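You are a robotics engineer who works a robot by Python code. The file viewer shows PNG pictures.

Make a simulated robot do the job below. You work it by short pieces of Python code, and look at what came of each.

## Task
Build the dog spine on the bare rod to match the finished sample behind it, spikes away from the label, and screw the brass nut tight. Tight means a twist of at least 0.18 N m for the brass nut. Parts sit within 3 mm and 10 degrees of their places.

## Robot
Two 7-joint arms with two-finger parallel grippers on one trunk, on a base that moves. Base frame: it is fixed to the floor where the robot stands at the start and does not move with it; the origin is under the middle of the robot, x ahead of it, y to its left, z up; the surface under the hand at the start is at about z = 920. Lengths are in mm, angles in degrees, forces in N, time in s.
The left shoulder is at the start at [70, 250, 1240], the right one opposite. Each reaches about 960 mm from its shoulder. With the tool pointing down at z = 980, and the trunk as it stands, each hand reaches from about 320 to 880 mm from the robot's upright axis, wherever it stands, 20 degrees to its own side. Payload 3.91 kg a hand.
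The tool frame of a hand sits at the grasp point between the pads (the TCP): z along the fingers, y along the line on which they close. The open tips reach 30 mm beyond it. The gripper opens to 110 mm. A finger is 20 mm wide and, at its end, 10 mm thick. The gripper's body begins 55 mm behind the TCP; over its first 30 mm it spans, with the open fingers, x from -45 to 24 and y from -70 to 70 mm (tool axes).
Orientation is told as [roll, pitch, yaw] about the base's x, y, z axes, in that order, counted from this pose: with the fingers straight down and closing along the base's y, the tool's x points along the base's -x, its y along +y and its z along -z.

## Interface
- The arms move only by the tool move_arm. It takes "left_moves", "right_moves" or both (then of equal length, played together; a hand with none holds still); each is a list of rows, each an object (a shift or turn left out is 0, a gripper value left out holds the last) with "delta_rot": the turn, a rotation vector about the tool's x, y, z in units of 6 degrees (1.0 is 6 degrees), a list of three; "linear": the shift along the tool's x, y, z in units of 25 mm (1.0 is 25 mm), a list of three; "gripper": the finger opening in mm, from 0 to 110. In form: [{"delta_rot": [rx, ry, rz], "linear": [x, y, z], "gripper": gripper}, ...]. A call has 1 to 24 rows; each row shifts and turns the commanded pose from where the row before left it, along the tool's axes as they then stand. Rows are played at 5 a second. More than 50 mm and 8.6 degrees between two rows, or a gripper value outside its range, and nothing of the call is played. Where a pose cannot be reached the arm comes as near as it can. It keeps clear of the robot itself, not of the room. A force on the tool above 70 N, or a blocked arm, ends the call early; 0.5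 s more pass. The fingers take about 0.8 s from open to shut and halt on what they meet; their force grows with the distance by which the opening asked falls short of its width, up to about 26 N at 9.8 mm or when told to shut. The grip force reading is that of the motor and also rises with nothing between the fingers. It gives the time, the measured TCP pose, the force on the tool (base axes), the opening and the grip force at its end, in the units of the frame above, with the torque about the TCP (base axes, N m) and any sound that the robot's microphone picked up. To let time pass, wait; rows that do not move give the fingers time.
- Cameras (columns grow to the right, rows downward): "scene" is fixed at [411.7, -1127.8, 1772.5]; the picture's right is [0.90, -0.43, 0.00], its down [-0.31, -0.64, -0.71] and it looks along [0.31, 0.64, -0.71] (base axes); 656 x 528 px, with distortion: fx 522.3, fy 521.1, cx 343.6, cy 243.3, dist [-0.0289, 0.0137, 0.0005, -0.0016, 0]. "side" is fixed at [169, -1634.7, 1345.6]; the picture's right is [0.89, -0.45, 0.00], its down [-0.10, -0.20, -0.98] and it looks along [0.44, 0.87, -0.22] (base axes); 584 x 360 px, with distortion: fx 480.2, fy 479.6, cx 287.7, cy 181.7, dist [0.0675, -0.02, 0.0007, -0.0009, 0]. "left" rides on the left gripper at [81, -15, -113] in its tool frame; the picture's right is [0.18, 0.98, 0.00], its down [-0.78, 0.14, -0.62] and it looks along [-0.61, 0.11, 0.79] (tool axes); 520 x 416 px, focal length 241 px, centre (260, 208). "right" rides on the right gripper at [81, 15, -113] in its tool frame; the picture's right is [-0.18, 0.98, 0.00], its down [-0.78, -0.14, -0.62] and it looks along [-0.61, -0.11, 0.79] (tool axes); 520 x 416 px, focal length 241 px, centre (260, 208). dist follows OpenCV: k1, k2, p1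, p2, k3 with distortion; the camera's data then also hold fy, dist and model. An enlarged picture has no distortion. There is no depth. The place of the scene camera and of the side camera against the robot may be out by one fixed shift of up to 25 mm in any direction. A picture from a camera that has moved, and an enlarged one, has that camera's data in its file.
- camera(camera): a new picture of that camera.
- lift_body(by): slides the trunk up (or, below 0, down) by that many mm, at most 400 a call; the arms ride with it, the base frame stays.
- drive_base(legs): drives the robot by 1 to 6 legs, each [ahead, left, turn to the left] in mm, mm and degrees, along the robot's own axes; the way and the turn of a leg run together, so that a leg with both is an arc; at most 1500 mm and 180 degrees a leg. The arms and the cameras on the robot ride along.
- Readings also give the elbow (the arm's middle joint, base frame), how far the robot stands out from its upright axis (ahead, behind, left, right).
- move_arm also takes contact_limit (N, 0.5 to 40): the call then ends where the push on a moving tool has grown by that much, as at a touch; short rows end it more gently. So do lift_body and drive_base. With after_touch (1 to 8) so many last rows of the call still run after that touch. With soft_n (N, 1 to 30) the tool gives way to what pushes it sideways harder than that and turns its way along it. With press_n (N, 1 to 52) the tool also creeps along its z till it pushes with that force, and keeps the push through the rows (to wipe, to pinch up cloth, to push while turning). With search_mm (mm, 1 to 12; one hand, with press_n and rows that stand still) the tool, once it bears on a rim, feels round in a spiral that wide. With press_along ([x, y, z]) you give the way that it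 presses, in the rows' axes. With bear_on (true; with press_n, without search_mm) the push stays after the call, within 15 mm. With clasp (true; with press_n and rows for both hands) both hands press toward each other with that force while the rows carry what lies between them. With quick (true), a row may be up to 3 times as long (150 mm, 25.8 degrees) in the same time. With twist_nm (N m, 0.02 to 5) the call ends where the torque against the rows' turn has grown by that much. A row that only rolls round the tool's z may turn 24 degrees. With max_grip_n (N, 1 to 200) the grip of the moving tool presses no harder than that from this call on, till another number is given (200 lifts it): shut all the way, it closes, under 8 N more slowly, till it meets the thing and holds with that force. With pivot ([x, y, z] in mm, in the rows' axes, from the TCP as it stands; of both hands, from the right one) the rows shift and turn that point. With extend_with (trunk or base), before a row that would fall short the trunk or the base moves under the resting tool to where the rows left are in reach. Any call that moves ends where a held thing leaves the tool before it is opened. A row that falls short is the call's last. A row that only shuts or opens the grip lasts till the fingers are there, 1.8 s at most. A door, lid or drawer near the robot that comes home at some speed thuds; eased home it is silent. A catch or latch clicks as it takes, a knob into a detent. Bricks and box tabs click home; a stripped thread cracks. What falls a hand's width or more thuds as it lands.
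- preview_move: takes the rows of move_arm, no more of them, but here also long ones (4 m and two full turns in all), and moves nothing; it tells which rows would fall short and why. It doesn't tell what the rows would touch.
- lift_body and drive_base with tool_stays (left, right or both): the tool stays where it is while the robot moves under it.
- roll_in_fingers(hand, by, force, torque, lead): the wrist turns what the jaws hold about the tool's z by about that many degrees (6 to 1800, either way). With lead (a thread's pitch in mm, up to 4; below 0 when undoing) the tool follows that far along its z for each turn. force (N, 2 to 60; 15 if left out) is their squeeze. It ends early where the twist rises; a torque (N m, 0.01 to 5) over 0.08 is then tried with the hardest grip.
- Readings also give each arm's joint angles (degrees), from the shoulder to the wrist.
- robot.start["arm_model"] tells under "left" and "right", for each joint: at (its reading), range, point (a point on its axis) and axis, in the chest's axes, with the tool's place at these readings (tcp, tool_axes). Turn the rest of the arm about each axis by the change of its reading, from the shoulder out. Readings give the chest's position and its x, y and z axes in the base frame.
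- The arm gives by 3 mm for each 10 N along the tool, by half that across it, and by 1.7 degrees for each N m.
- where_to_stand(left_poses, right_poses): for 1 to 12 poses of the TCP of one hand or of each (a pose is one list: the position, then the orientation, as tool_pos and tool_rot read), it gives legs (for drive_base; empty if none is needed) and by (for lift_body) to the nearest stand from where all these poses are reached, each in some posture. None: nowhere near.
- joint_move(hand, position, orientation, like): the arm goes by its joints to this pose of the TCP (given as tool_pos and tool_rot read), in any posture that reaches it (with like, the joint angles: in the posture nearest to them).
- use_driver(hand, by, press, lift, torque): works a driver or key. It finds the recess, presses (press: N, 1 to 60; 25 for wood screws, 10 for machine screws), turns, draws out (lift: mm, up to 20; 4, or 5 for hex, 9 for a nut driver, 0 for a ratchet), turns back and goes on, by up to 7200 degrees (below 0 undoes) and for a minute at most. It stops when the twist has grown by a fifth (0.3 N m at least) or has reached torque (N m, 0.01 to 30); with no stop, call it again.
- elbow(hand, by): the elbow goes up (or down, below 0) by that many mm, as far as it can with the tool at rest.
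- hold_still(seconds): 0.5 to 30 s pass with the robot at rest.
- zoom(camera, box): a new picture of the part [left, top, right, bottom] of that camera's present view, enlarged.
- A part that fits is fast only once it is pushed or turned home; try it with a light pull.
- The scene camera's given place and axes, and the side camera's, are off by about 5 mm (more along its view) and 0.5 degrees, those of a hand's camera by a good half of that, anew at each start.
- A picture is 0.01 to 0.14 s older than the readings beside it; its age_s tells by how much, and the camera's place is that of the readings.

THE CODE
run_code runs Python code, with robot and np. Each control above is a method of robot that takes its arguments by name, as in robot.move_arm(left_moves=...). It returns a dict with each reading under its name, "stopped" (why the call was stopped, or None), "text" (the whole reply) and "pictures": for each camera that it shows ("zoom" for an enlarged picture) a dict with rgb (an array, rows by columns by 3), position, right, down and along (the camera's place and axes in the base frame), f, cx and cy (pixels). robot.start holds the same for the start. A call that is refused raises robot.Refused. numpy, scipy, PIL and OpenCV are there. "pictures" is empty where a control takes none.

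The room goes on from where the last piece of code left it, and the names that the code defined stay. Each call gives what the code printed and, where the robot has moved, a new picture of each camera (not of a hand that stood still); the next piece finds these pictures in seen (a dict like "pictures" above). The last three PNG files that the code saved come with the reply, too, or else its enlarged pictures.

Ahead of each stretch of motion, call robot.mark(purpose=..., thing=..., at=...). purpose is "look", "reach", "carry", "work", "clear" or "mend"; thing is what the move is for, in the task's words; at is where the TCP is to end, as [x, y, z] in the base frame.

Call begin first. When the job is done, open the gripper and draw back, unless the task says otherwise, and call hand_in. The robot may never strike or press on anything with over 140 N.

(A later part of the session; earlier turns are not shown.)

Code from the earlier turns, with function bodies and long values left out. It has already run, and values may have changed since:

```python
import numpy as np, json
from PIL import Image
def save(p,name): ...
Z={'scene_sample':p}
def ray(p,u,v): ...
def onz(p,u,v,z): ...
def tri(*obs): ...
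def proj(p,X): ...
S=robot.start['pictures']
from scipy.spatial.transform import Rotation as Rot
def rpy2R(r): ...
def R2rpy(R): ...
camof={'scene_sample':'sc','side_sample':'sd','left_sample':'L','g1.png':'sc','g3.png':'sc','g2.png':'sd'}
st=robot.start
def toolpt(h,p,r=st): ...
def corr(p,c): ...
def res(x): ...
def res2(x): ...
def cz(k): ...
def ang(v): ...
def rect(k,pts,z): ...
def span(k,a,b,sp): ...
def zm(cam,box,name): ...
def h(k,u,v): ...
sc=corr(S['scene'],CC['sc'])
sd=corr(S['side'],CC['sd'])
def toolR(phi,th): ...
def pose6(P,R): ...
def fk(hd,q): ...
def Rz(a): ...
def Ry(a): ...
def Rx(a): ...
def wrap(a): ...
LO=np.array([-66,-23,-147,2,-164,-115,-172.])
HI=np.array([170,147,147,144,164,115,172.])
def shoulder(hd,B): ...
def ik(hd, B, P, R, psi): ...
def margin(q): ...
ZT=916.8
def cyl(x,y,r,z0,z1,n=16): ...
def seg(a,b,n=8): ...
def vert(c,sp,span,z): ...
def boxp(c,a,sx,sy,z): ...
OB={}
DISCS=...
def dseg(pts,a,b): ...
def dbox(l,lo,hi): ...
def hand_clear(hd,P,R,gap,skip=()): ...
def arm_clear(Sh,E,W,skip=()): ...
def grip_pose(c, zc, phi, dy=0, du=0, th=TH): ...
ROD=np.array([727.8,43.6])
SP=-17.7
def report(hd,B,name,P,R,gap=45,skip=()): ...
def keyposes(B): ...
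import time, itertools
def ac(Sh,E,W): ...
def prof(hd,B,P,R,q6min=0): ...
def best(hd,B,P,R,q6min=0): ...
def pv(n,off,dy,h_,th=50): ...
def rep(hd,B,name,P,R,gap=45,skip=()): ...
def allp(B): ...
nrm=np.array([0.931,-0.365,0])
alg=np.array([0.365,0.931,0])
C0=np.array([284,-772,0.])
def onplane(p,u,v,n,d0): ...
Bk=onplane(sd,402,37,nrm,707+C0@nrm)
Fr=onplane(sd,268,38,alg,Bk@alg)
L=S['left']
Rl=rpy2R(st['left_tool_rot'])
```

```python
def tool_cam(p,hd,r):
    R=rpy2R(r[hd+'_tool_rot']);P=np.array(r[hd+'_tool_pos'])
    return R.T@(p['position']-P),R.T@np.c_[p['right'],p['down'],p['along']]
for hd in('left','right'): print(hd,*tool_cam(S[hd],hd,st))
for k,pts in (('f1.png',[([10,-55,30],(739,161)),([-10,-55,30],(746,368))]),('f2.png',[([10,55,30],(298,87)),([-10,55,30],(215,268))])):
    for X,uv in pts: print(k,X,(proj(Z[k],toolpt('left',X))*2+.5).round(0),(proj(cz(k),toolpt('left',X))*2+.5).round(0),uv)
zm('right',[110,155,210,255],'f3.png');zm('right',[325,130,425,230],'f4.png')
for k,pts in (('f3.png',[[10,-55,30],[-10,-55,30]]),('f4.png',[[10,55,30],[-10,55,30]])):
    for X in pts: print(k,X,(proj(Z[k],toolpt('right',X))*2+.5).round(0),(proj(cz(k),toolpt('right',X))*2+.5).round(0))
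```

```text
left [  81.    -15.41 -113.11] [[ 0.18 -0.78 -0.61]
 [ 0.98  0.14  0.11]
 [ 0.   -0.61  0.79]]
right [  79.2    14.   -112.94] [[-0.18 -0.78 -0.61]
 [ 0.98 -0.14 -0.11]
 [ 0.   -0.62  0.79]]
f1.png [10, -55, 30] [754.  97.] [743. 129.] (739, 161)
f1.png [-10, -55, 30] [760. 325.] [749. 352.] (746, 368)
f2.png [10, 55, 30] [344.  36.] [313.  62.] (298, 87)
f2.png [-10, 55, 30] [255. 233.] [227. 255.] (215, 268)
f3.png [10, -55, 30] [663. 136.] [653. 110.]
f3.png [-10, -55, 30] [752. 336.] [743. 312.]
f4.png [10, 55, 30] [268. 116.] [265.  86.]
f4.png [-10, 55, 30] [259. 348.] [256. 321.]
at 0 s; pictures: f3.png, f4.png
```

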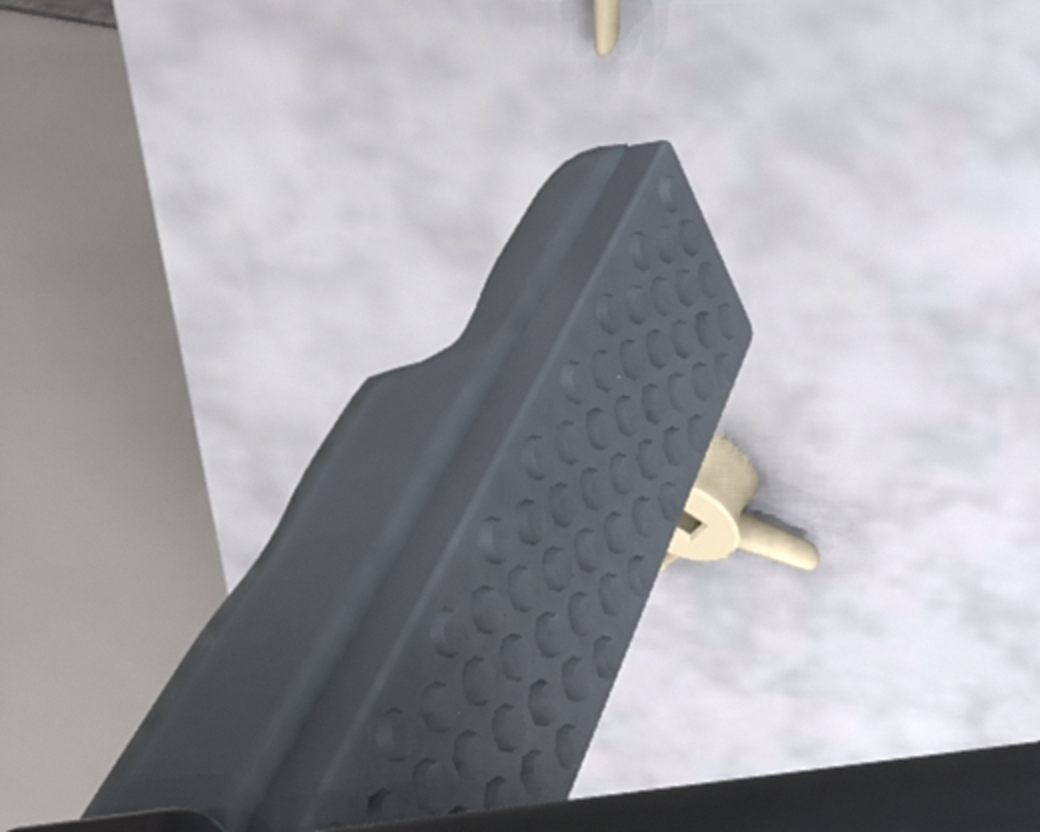

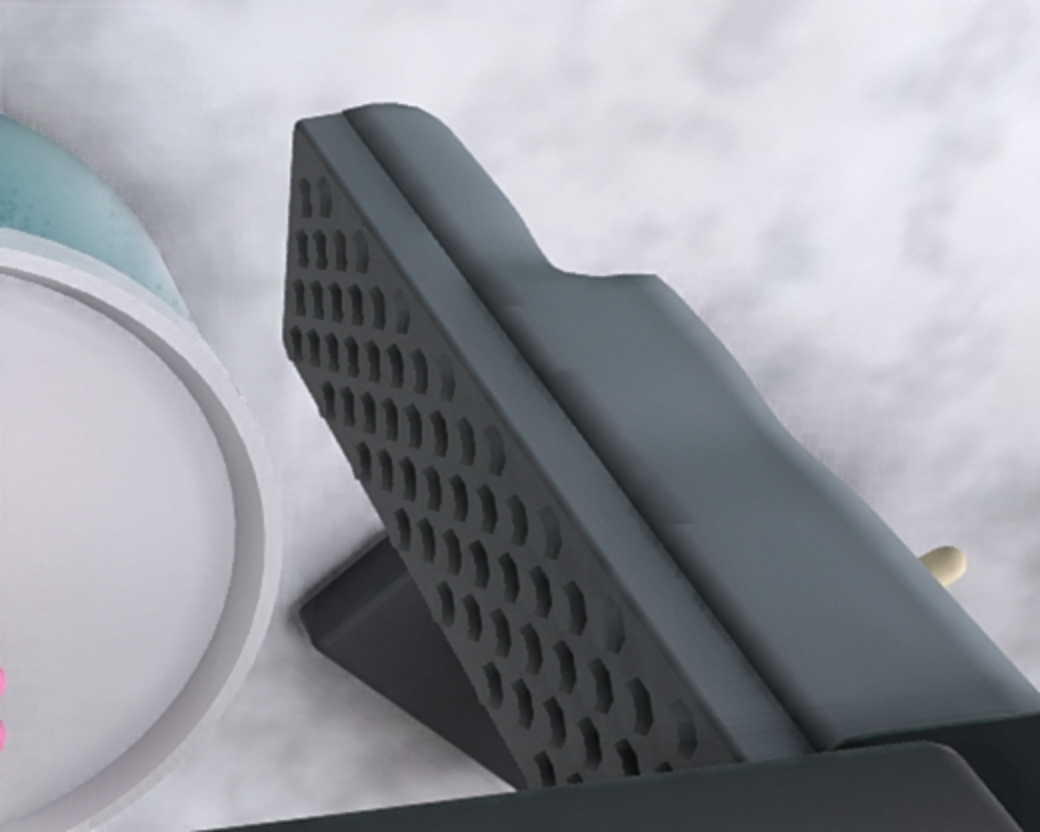

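```python
from scipy.interpolate import CubicSpline, PchipInterpolator
from scipy.spatial.transform import RotationSpline, Slerp
CUR=dict(st)
def upd(r,show=True):
    for k,v in r.items():
        if k not in('text','pictures'): CUR[k]=v
    if show:
        print('t',r.get('t'),'stopped:',r['stopped'])
        for hd in('left','right'):
            if hd+'_tool_pos' in r: print(' ',hd,r[hd+'_tool_pos'],r[hd+'_tool_rot'],'F',r.get(hd+'_ft_force'),'T',r.get(hd+'_wrist_torque'),'gap',r[hd+'_finger_gap'],r[hd+'_grip_force'],'q',r[hd+'_joint angles'],'E',r[hd+'_elbow'])
        extra=[l for l in r['text'].split('\n') if not l.startswith(('t:','left_','right_','trunk','stands','chest axes'))]
        print('  ',' | '.join(extra))
    return r
def cur(hd): return np.array(CUR[hd+'_tool_pos'],float),rpy2R(CUR[hd+'_tool_rot'])
def curB(): c=CUR['chest position'];return (c[0],c[1],CUR['robot x, y, heading'][2],c[2])
def rv(Ra,Rb): return Rot.from_matrix(Ra.T@Rb).as_rotvec(degrees=True)
def path(wps,step=42,rstep=7.5,n=None,ease=True):
    # smooth path through (P,R) waypoints
    Ps=np.array([w[0] for w in wps],float);Rs=Rot.from_matrix([w[1] for w in wps])
    d=[max(np.linalg.norm(Ps[i+1]-Ps[i])/step,np.linalg.norm(rv(wps[i][1],wps[i+1][1]))/rstep,1e-3) for i in range(len(wps)-1)]
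    s=np.r_[0,np.cumsum(d)]
    fp=PchipInterpolator(s,Ps);fr=RotationSpline(s,Rs) if len(wps)>2 else Slerp(s,Rs)
    ss=np.linspace(0,s[-1],400);PP=fp(ss);RR=fr(np.clip(ss,0,s[-1]))
    c=np.r_[0,np.cumsum(np.maximum(np.linalg.norm(np.diff(PP,axis=0),axis=1)/step,np.degrees((RR[:-1].inv()*RR[1:]).magnitude())/rstep))]
    if n is None: n=max(1,int(np.ceil(c[-1]+(1.2 if ease and c[-1]>1.5 else 0))))
    w=np.ones(n)
    if ease and n>=4: w[0]=0.55;w[-1]=0.35;w[-2]=0.85
    elif ease and n==3: w[-1]=0.5
    u=np.clip(np.interp(np.cumsum(w)/w.sum()*c[-1],c,ss),0,s[-1])
    return [(fp(x),fr(x).as_matrix()) for x in u]
def torows(start,poses,grip=None):
    rows=[];P,R=start
    for i,(Q,T) in enumerate(poses):
        row=dict(linear=[float(x) for x in R.T@(Q-P)/25],delta_rot=[float(x) for x in rv(R,T)/6])
        g=grip[i] if isinstance(grip,(list,np.ndarray)) else grip
        if g is not None: row['gripper']=float(g)
        rows.append(row);P,R=Q,T
    return rows
def cabd(p,r):
    v=p-C0;return np.linalg.norm(np.maximum([250-v@nrm,660-v@alg,1446-p[2]],0))-r
def simarm(hd,q,poses,B=None):
    B=B or curB();H=Rz(B[2]);o=np.array([B[0],B[1],B[3]]);q=np.array(q,float);out=[]
    for P,R in poses:
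        for it in range(12):
            p,Rm,pts,ax=fk(hd,q);e=np.r_[(H.T@(P-o)-p)/300,Rot.from_matrix(H.T@R@Rm.T).as_rotvec()]
            J=np.r_[np.cross(ax,p-pts).T/300,ax.T];w=np.ones(7)
            for _ in range(2):
                dq=np.degrees(w*(J.T@np.linalg.solve((J*w)@J.T+1e-5*np.eye(6),e)))
                w[((q<=LO+2)&(dq<0))|((q>=HI-2)&(dq>0))]=1e-4
            q=q+dq*min(1,3/max(np.abs(dq).max(),1e-9))
        p,Rm,pts,ax=fk(hd,q);pts=pts@H.T+o
        out.append((q.copy(),pts[1],pts[3],pts[5],np.linalg.norm(H.T@(P-o)-p)))
    return out
def psi_of(hd,Sh,E,W):
    s=1 if hd=='left' else -1;u=(W-Sh)/np.linalg.norm(W-Sh);up=np.array([0,0,1.])-u*u[2];up/=np.linalg.norm(up)
    return np.degrees(np.arctan2((E-Sh)@(s*np.cross(up,u)),(E-Sh)@up))
def check(hd,poses,gap=50,skip=(),q=None,B=None,every=2):
    sim=simarm(hd,CUR[hd+'_joint angles'] if q is None else q,poses,B)
    for i,((P,R),(q,Sh,E,W,err)) in enumerate(zip(poses,sim)):
        if i%every==0 or i==len(poses)-1:
            cab=min(cabd(W,58),cabd(E,65),cabd((E+W)/2,50),cabd(P+R@[88,0,-122],35))
            print(i,P.round(0),'hand',hand_clear(hd,P,R,gap,skip),'arm',arm_clear(Sh,E,W,[k for k in skip if k!='rod']),'cab',round(cab),'psi',round(psi_of(hd,Sh,E,W)),q.round(0).astype(int),'err',round(err,1))
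    return sim[-1][0]
def hand_clear(hd,P,R,gap,skip=()):
    out={};cy=15 if hd=='right' else -15
    for n,pts in OB.items():
        if n in skip: continue
        l=(pts-P)@R
        out[n]=min(dbox(l,[-24,-52,-110],[24,52,-55]).min(),dbox(l,[-45,-30,-100],[0,30,-60]).min(),
           dbox(l,[-10,gap/2,-55],[10,gap/2+15,30]).min(),dbox(l,[-10,-gap/2-15,-55],[10,-gap/2,30]).min(),
           (dseg(l,np.array([0,0,-115.]),np.array([0,0,-150.]))-38).min(),(np.linalg.norm(l-[0,0,-190],axis=1)-52).min(),
           (np.linalg.norm(l-[88,cy,-122],axis=1)-20).min())
    n=min(out,key=out.get);return round(out[n]),n
M=(178,-120,8,1320)
Pg,Rg=pv('sac',0,0,12,48);Ppre=Pg+[0,0,90]
B1=(3.9,-3,0.1,1320);Hm=Rz(B1[2]-M[2])
Prel=Hm@(Ppre-[M[0],M[1],0])+[B1[0],B1[1],0];Rrel=Hm@Rg;print(Pg,Prel,R2rpy(Rrel))
P0,Rs0=cur('left');P0=P0+[0,0,80]
poses=path([(P0,Rs0),(np.array([635,130,1235.]),Slerp([0,1],Rot.from_matrix([Rs0,Rrel]))(0.55).as_matrix()),(Prel,Rrel)])
check('left',poses,80,B=B1)
```

```text
[795.36 202.34 956.31] [ 659.71  231.43 1046.31] [ 0.  48.  65.6]
0 [ 614.  -31. 1341.] hand (185, 'rod') arm (301, 'rod') cab 150 psi 108 [  96    5  -66   70   90 -115   70] err 0.0
2 [ 621.   33. 1312.] hand (163, 'rod') arm (280, 'rod') cab 153 psi 113 [  91   14  -63   74   95 -115   78] err 0.0
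4 [ 628.   89. 1273.] hand (115, 'rod') arm (257, 'rod') cab 159 psi 116 [  84   22  -60   76   99 -112   85] err 0.0
6 [ 637.  139. 1226.] hand (86, 'rod') arm (235, 'rod') cab 175 psi 118 [  78   28  -57   76  103 -109   89] err 0.0
8 [ 646.  182. 1162.] hand (99, 'rod') arm (229, 'rod') cab 214 psi 118 [  70   33  -56   74  105 -104   91] err 0.0
10 [ 654.  215. 1091.] hand (126, 'rod') arm (245, 'rod') cab 275 psi 118 [ 63  35 -54  69 107 -99  91] err 0.0
12 [ 660.  231. 1046.] hand (96, 'sac') arm (226, 'sac') cab 318 psi 117 [ 59  35 -54  64 109 -96  90] err 0.0
at 0 s; pictures: none, as the robot has not moved
```

```python
def go(hd,poses,grip=None,show=True,**kw):
    rows=torows(cur(hd),poses,grip)
    return upd(robot.move_arm(**{hd+'_moves':rows},**kw),show)
def lst(P): return [float(round(x,1)) for x in P]
robot.mark(purpose='reach',thing='sacrum (bottom bone of the dog spine)',at=lst(Pg))
r=upd(robot.lift_body(by=80))
P0,Rs0=cur('left')
poses=path([(P0,Rs0),(np.array([635,130,1235.]),Slerp([0,1],Rot.from_matrix([Rs0,Rrel]))(0.55).as_matrix()),(Prel,Rrel)])
print(robot.preview_move(left_moves=torows(cur('left'),poses))['text'])
r=go('left',poses,grip=list(np.linspace(108,78,len(poses))))
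print(Prel,R2rpy(Rrel),list(r['pictures']))
```

```text
t 1.5 stopped: None
  left [612.8, -50.4, 1345.5] [0.2, 0.1, 0.1] F [-0.2, -0.4, 0.0] T [0.04, 0.0, 0.01] gap 109.9 0.2 q [97.1, 3.5, -65.9, 70.7, 88.7, -115.4, 68.5] E [465.6, 255.2, 1378.6]
  right [368.6, -503.2, 1354.9] [0.2, 0.1, 0.0] F [0.1, -0.7, 0.0] T [0.01, 0.0, 0.01] gap 110.1 0.0 q [26.1, 111.3, -3.5, 115.2, 118.1, -102.2, 22.7] E [24.9, -622.4, 1461.1]
   robot x, y, heading: [2.3, -1.7, 0.1] | chest position: [3.9, -2.9, 1321.7]
every row is in reach
t 5.7 stopped: None
  left [658.2, 231.8, 1047.6] [-0.2, 48.1, 65.2] F [1.1, -0.5, -1.0] T [0.02, -0.01, 0.01] gap 78.6 0.1 q [69.3, 40.3, -74.1, 66.0, 123.0, -87.3, 86.2] E [368.2, 494.9, 1208.7]
  right [368.2, -503.1, 1355.8] [0.1, 0.1, 0.0] F [-0.7, -0.4, 0.5] T [0.01, 0.0, 0.01] gap 110.1 0.1 q [25.7, 111.6, -2.8, 114.5, 118.4, -102.6, 22.3] E [28.4, -620.0, 1455.8]
   left joints allow a turn about the tool's z of: [260.0, -90.0] | robot x, y, heading: [2.3, -1.7, 0.1] | chest position: [4.0, -1.0, 1316.7]
[ 659.71  231.43 1046.31] [ 0.  48.  65.6] []
at 6 s; pictures: scene, right, left, side
```

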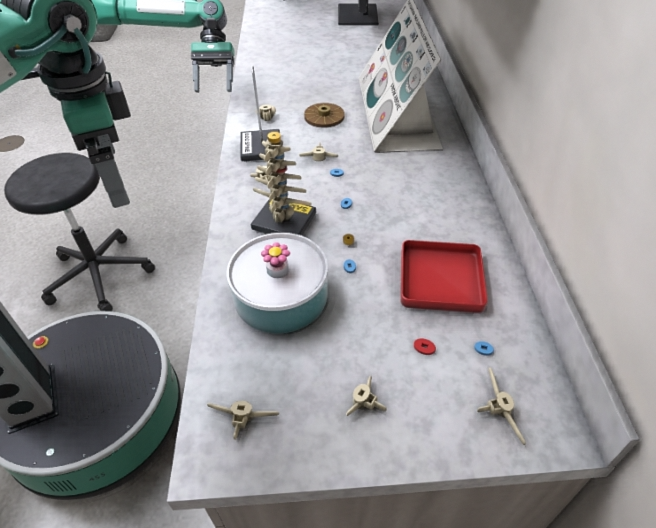

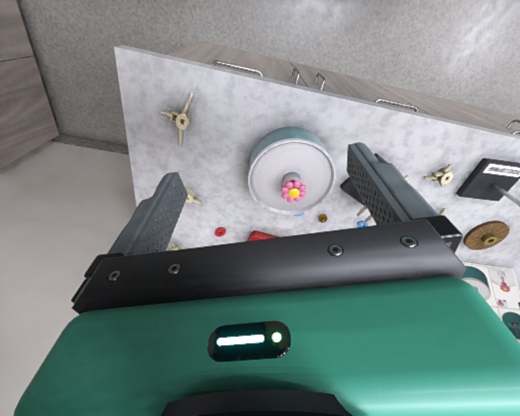

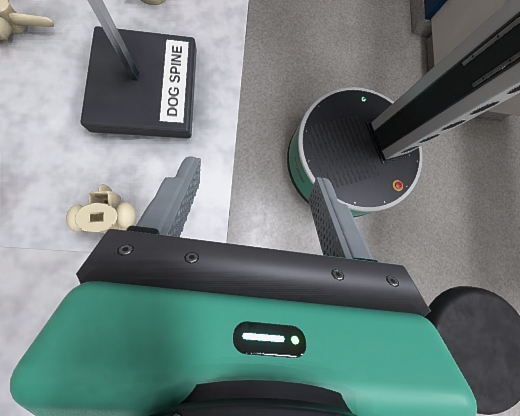

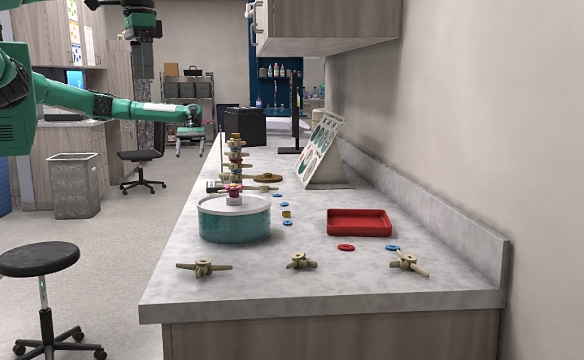

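```python
META={}
def zm(cam,box,name,up=2):
    z=robot.zoom(camera=cam,box=box);p=z['pictures']['zoom'];Z[name]=p;camof[name]={'scene':'sc','side':'sd','left':'L','right':'R'}[cam]
    META[name]=dict(CUR)
    Image.fromarray(p['rgb']).resize((p['rgb'].shape[1]*up,p['rgb'].shape[0]*up),Image.BICUBIC).save(name); return p
for k in Z: META.setdefault(k,dict(st))
zm('left',[55,172,145,244],'l10.png');zm('left',[70,20,220,140],'l11.png');zm('left',[150,140,370,260],'l12.png')
print(tool_cam(Z['l10.png'],'left',CUR),tool_cam(seen['right'],'right',CUR))
```

```text
(array([  80.7 ,  -15.21, -115.15]), array([[ 0.18, -0.78, -0.61],
       [ 0.98,  0.14,  0.11],
       [ 0.  , -0.62,  0.79]])) (array([  81.3 ,   13.7 , -113.03]), array([[-0.18, -0.78, -0.6 ],
       [ 0.98, -0.14, -0.11],
       [ 0.  , -0.61,  0.79]]))
at 6 s; pictures: l10.png, l11.png, l12.png
```

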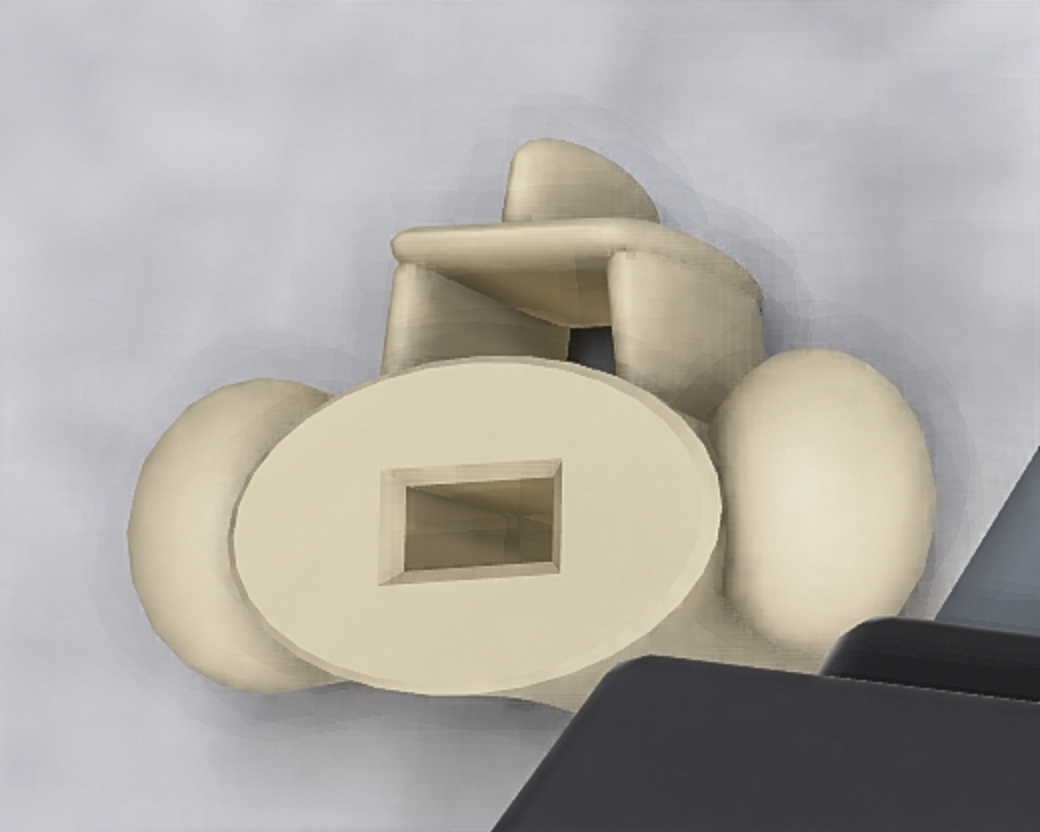

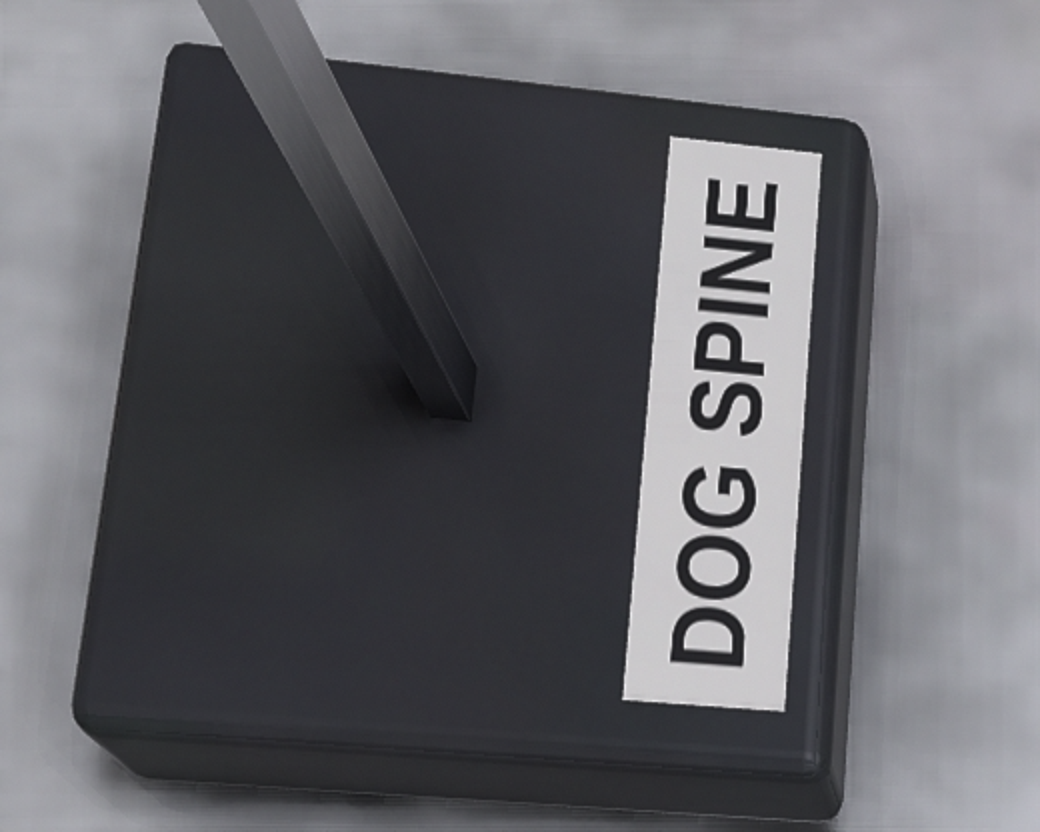

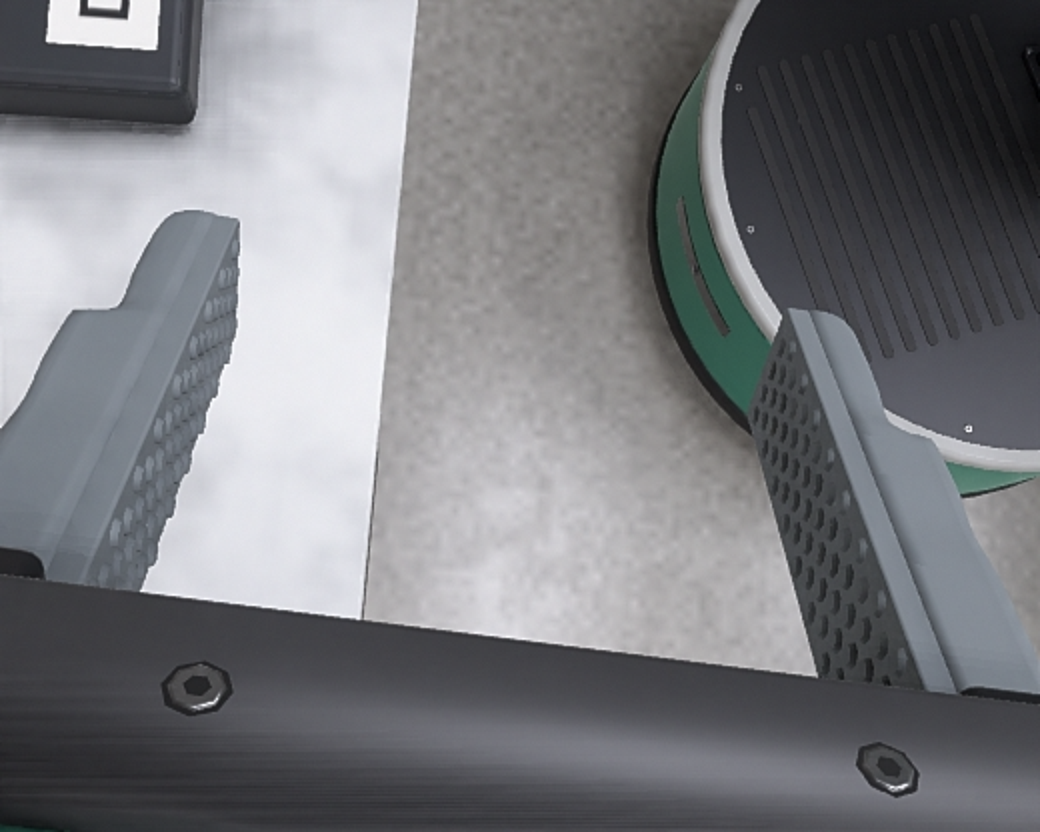

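```python
for k in('position','right','down','along'): print(k,repr(S['right'][k].tolist()),repr(seen['right'][k].tolist()))
print(seen['left']['position'],Z['l10.png']['position'])
SEEN1=dict(seen);CUR1=dict(CUR)
r=upd(robot.drive_base(legs=[[173,-122,0],[0,0,8]])) if False else None
# one arc would land elsewhere than a straight leg: compute the leg that ends at the stance
a=np.radians(8);A=np.array([[np.sin(a),-(1-np.cos(a))],[1-np.cos(a),np.sin(a)]])/a
leg=np.linalg.solve(A,[175.7,-118.3]);print(leg)
r=upd(robot.drive_base(legs=[[float(leg[0]),float(leg[1]),8]]))
```

```text
position [288.3, -490.4, 1389.1] [287.1, -489.6, 1469.0]
right [0.1763, 0.9843, 0.0008] [0.1787, 0.9839, 0.0012]
down [0.7771, -0.1396, 0.6136] [0.7779, -0.142, 0.6121]
along [0.6041, -0.1076, -0.7897] [0.6024, -0.1084, -0.7908]
[ 685.   254.5 1184.6] [ 685.   254.5 1184.6]
[ 167.16 -130.37]
t 8.0 stopped: None
  left [798.3, 202.6, 1048.2] [-0.2, 48.2, 73.3] F [0.0, -0.4, -0.5] T [0.0, 0.02, -0.02] gap 78.6 0.1 q [69.3, 40.4, -74.1, 66.0, 123.0, -87.3, 86.2] E [474.6, 422.4, 1208.0]
  right [611.3, -567.2, 1357.1] [0.2, 0.1, 7.8] F [-0.7, -1.3, 0.7] T [0.01, -0.01, -0.02] gap 110.1 0.1 q [25.8, 111.5, -2.9, 114.5, 118.4, -102.7, 22.3] E [287.9, -733.8, 1457.0]
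   robot x, y, heading: [178.6, -119.2, 8.1] | chest position: [181.5, -119.1, 1317.4]
at 8 s; pictures: scene, right, left, side
```

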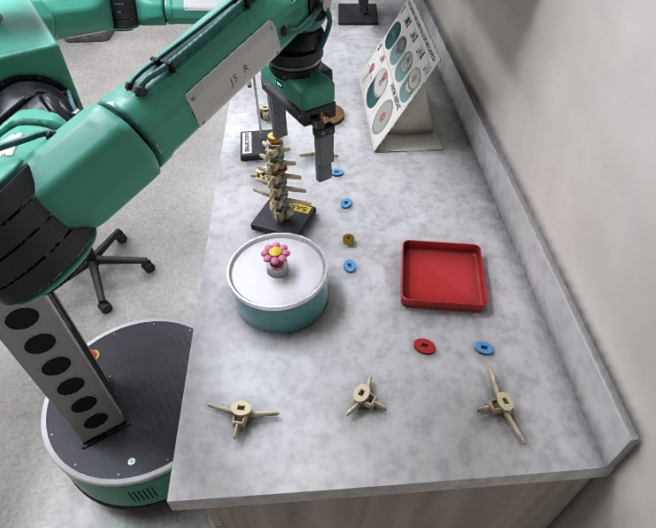

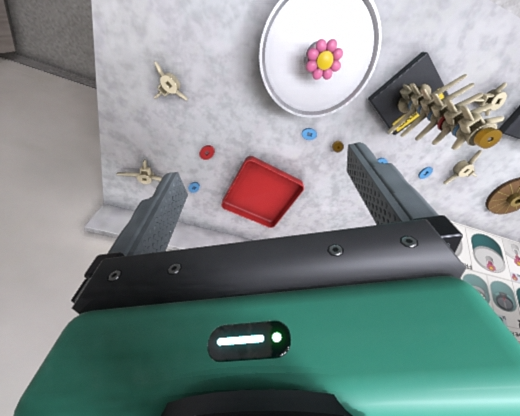

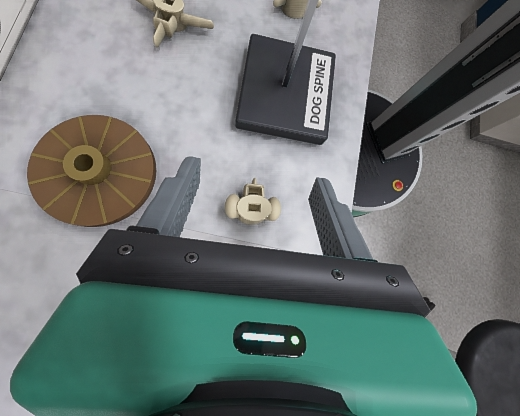

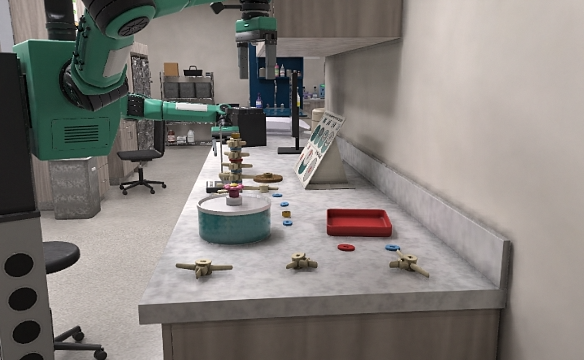

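```python
SEEN2=dict(seen);CUR2=dict(CUR)
print(tool_cam(seen['left'],'left',CUR)[0],tool_cam(seen['right'],'right',CUR)[0])
zm('left',[210,165,297,235],'l13.png');zm('left',[225,30,365,150],'l14.png');zm('left',[125,0,225,80],'l15.png')
```

```text
[  82.59  -14.57 -113.11] [  81.18   14.11 -111.91]
at 8 s; pictures: l13.png, l14.png, l15.png
```

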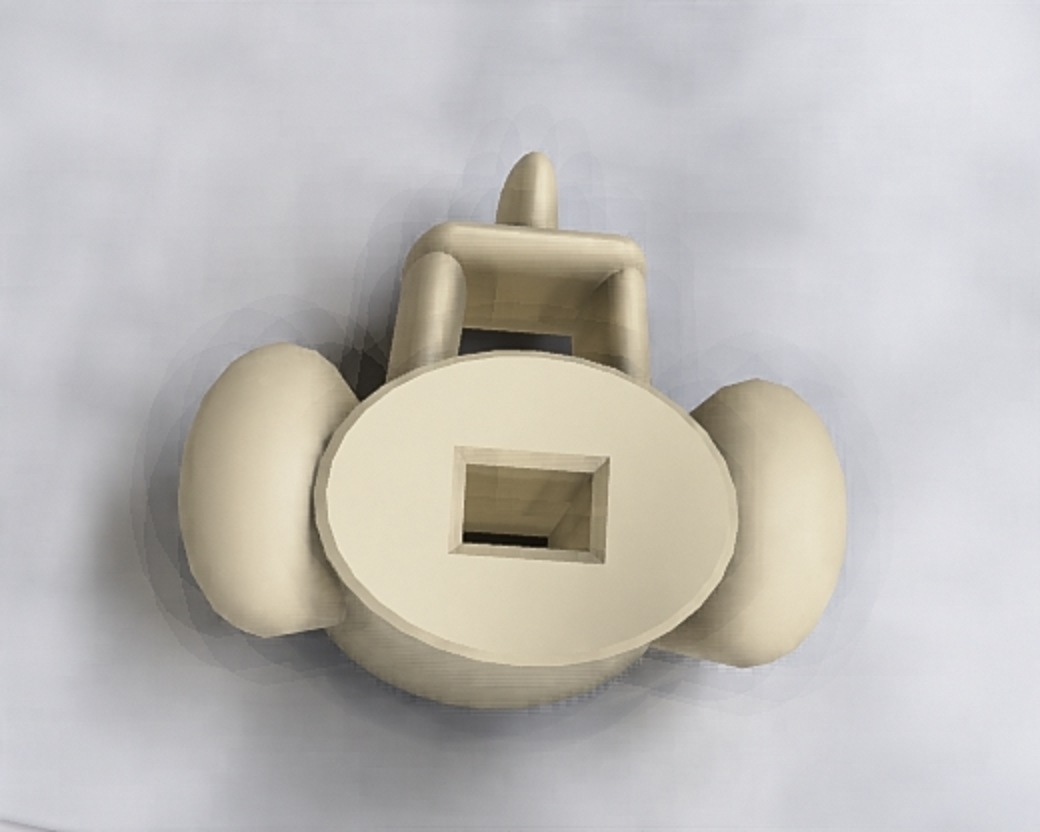

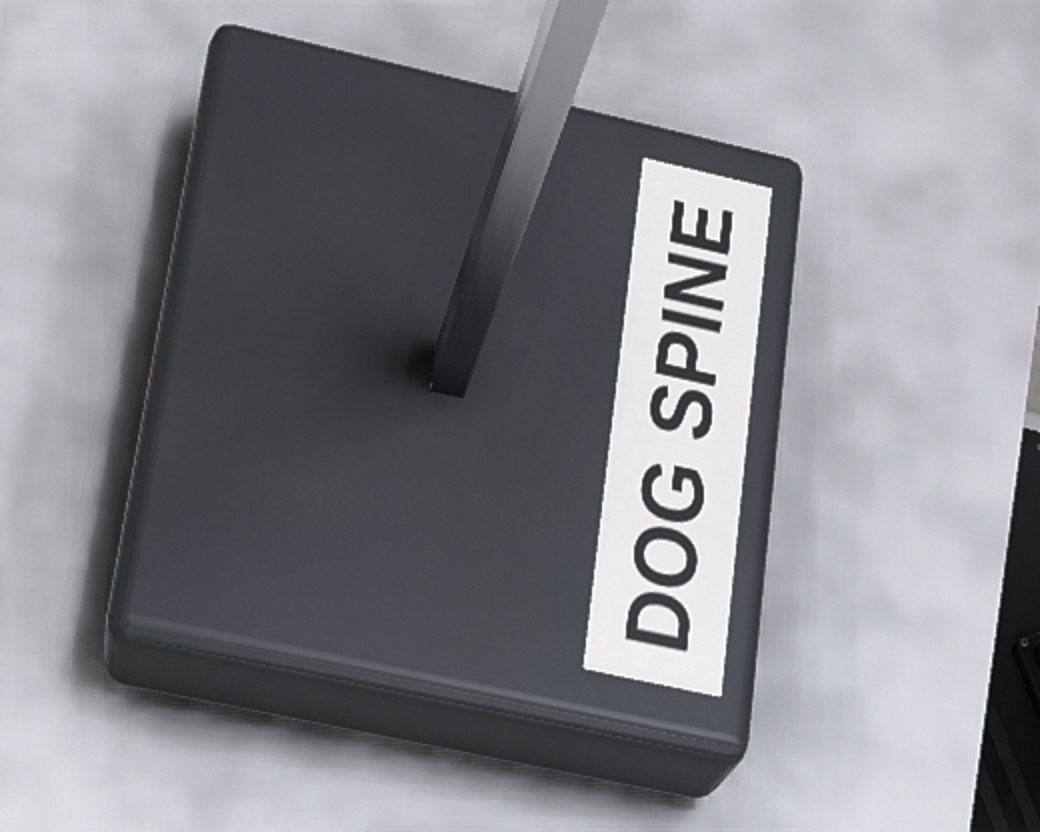

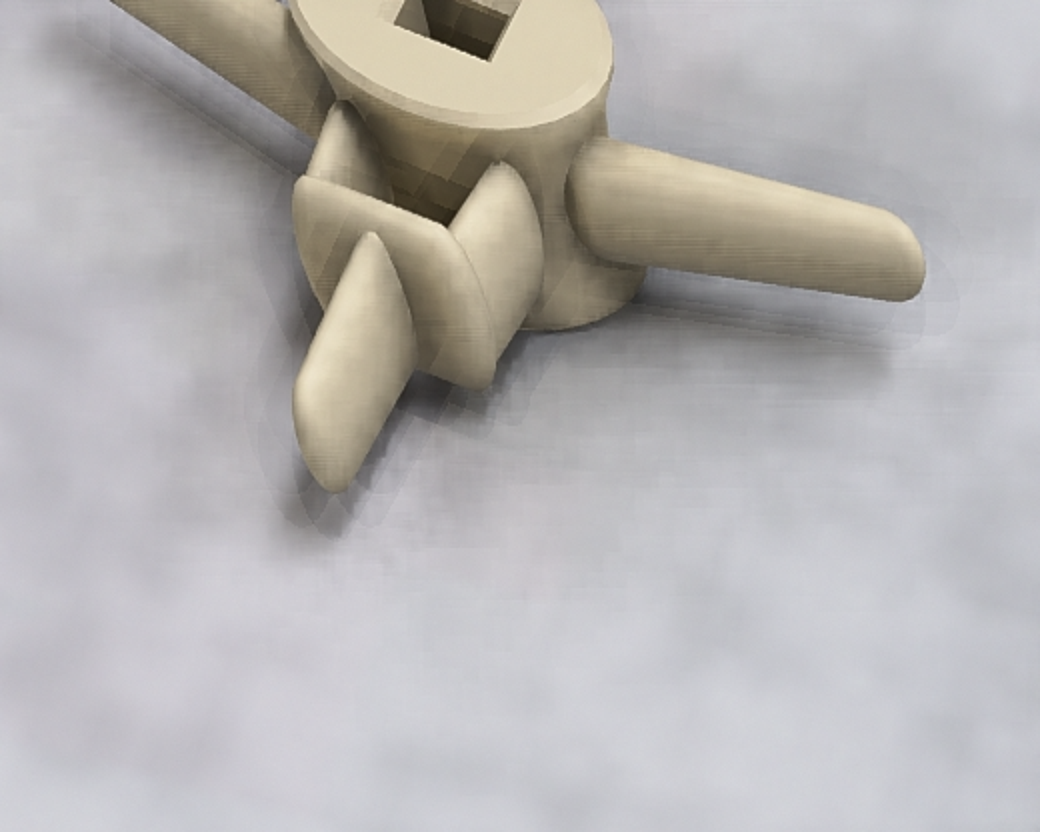

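```python
zm('right',[125,48,212,118],'r10.png');zm('right',[113,130,223,218],'r11.png');zm('right',[280,105,367,175],'r12.png')
```

```text
at 8 s; pictures: r10.png, r11.png, r12.png
```

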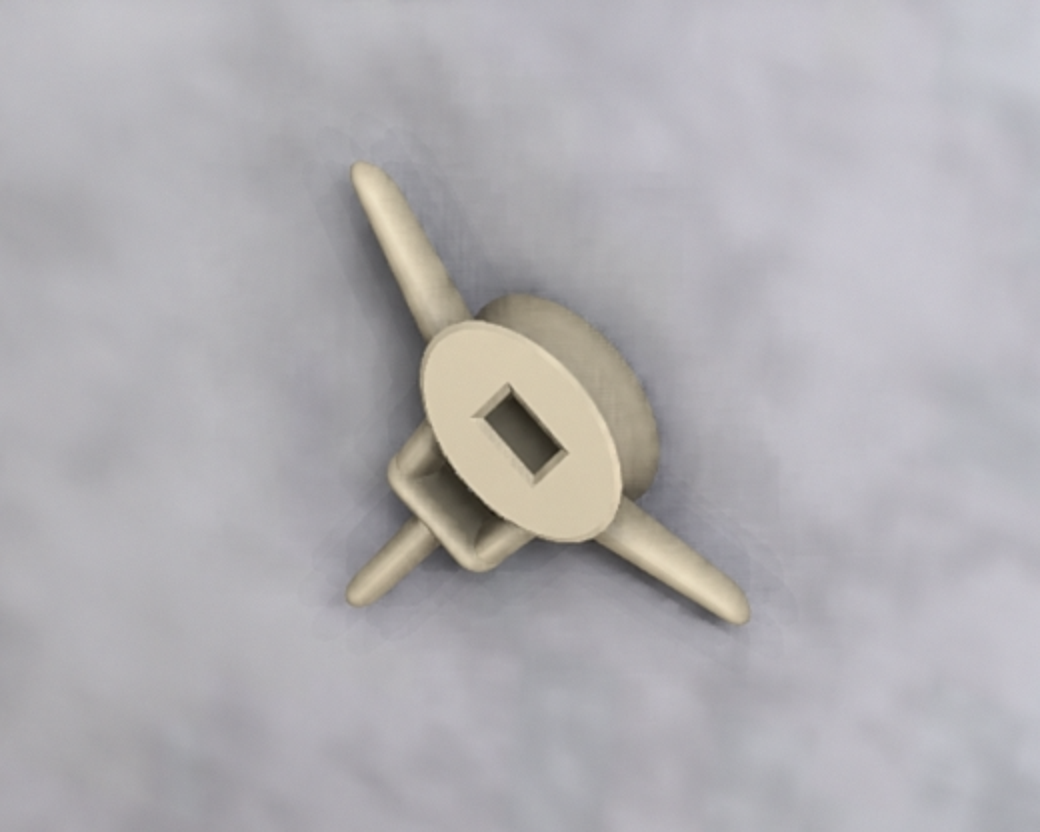

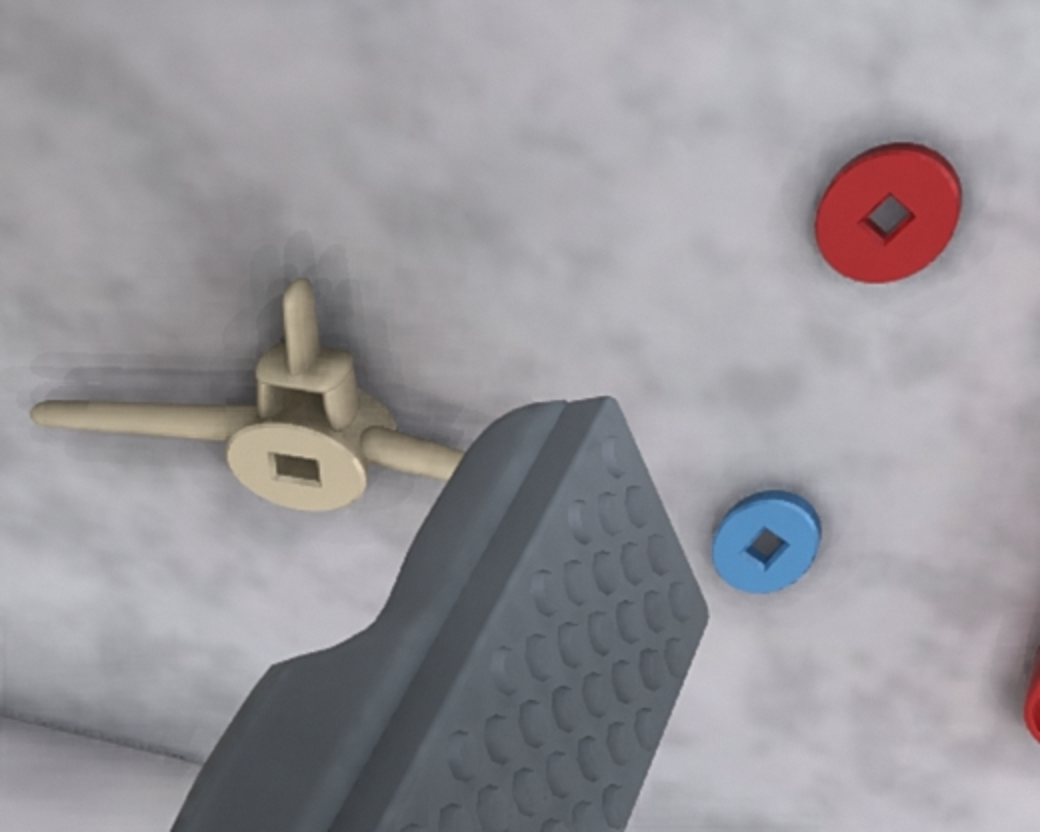

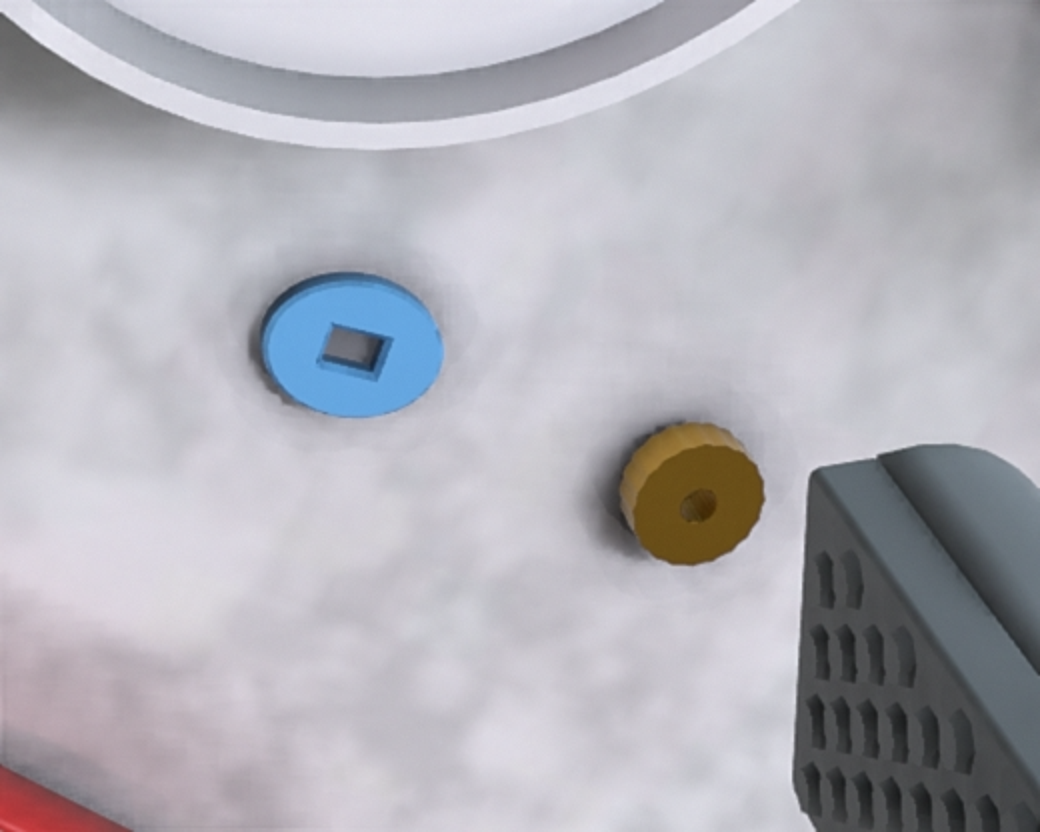

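```python
zm('right',[410,120,510,200],'r13.png');zm('left',[40,130,127,200],'l16.png')
```

```text
at 8 s; pictures: r13.png, l16.png
```

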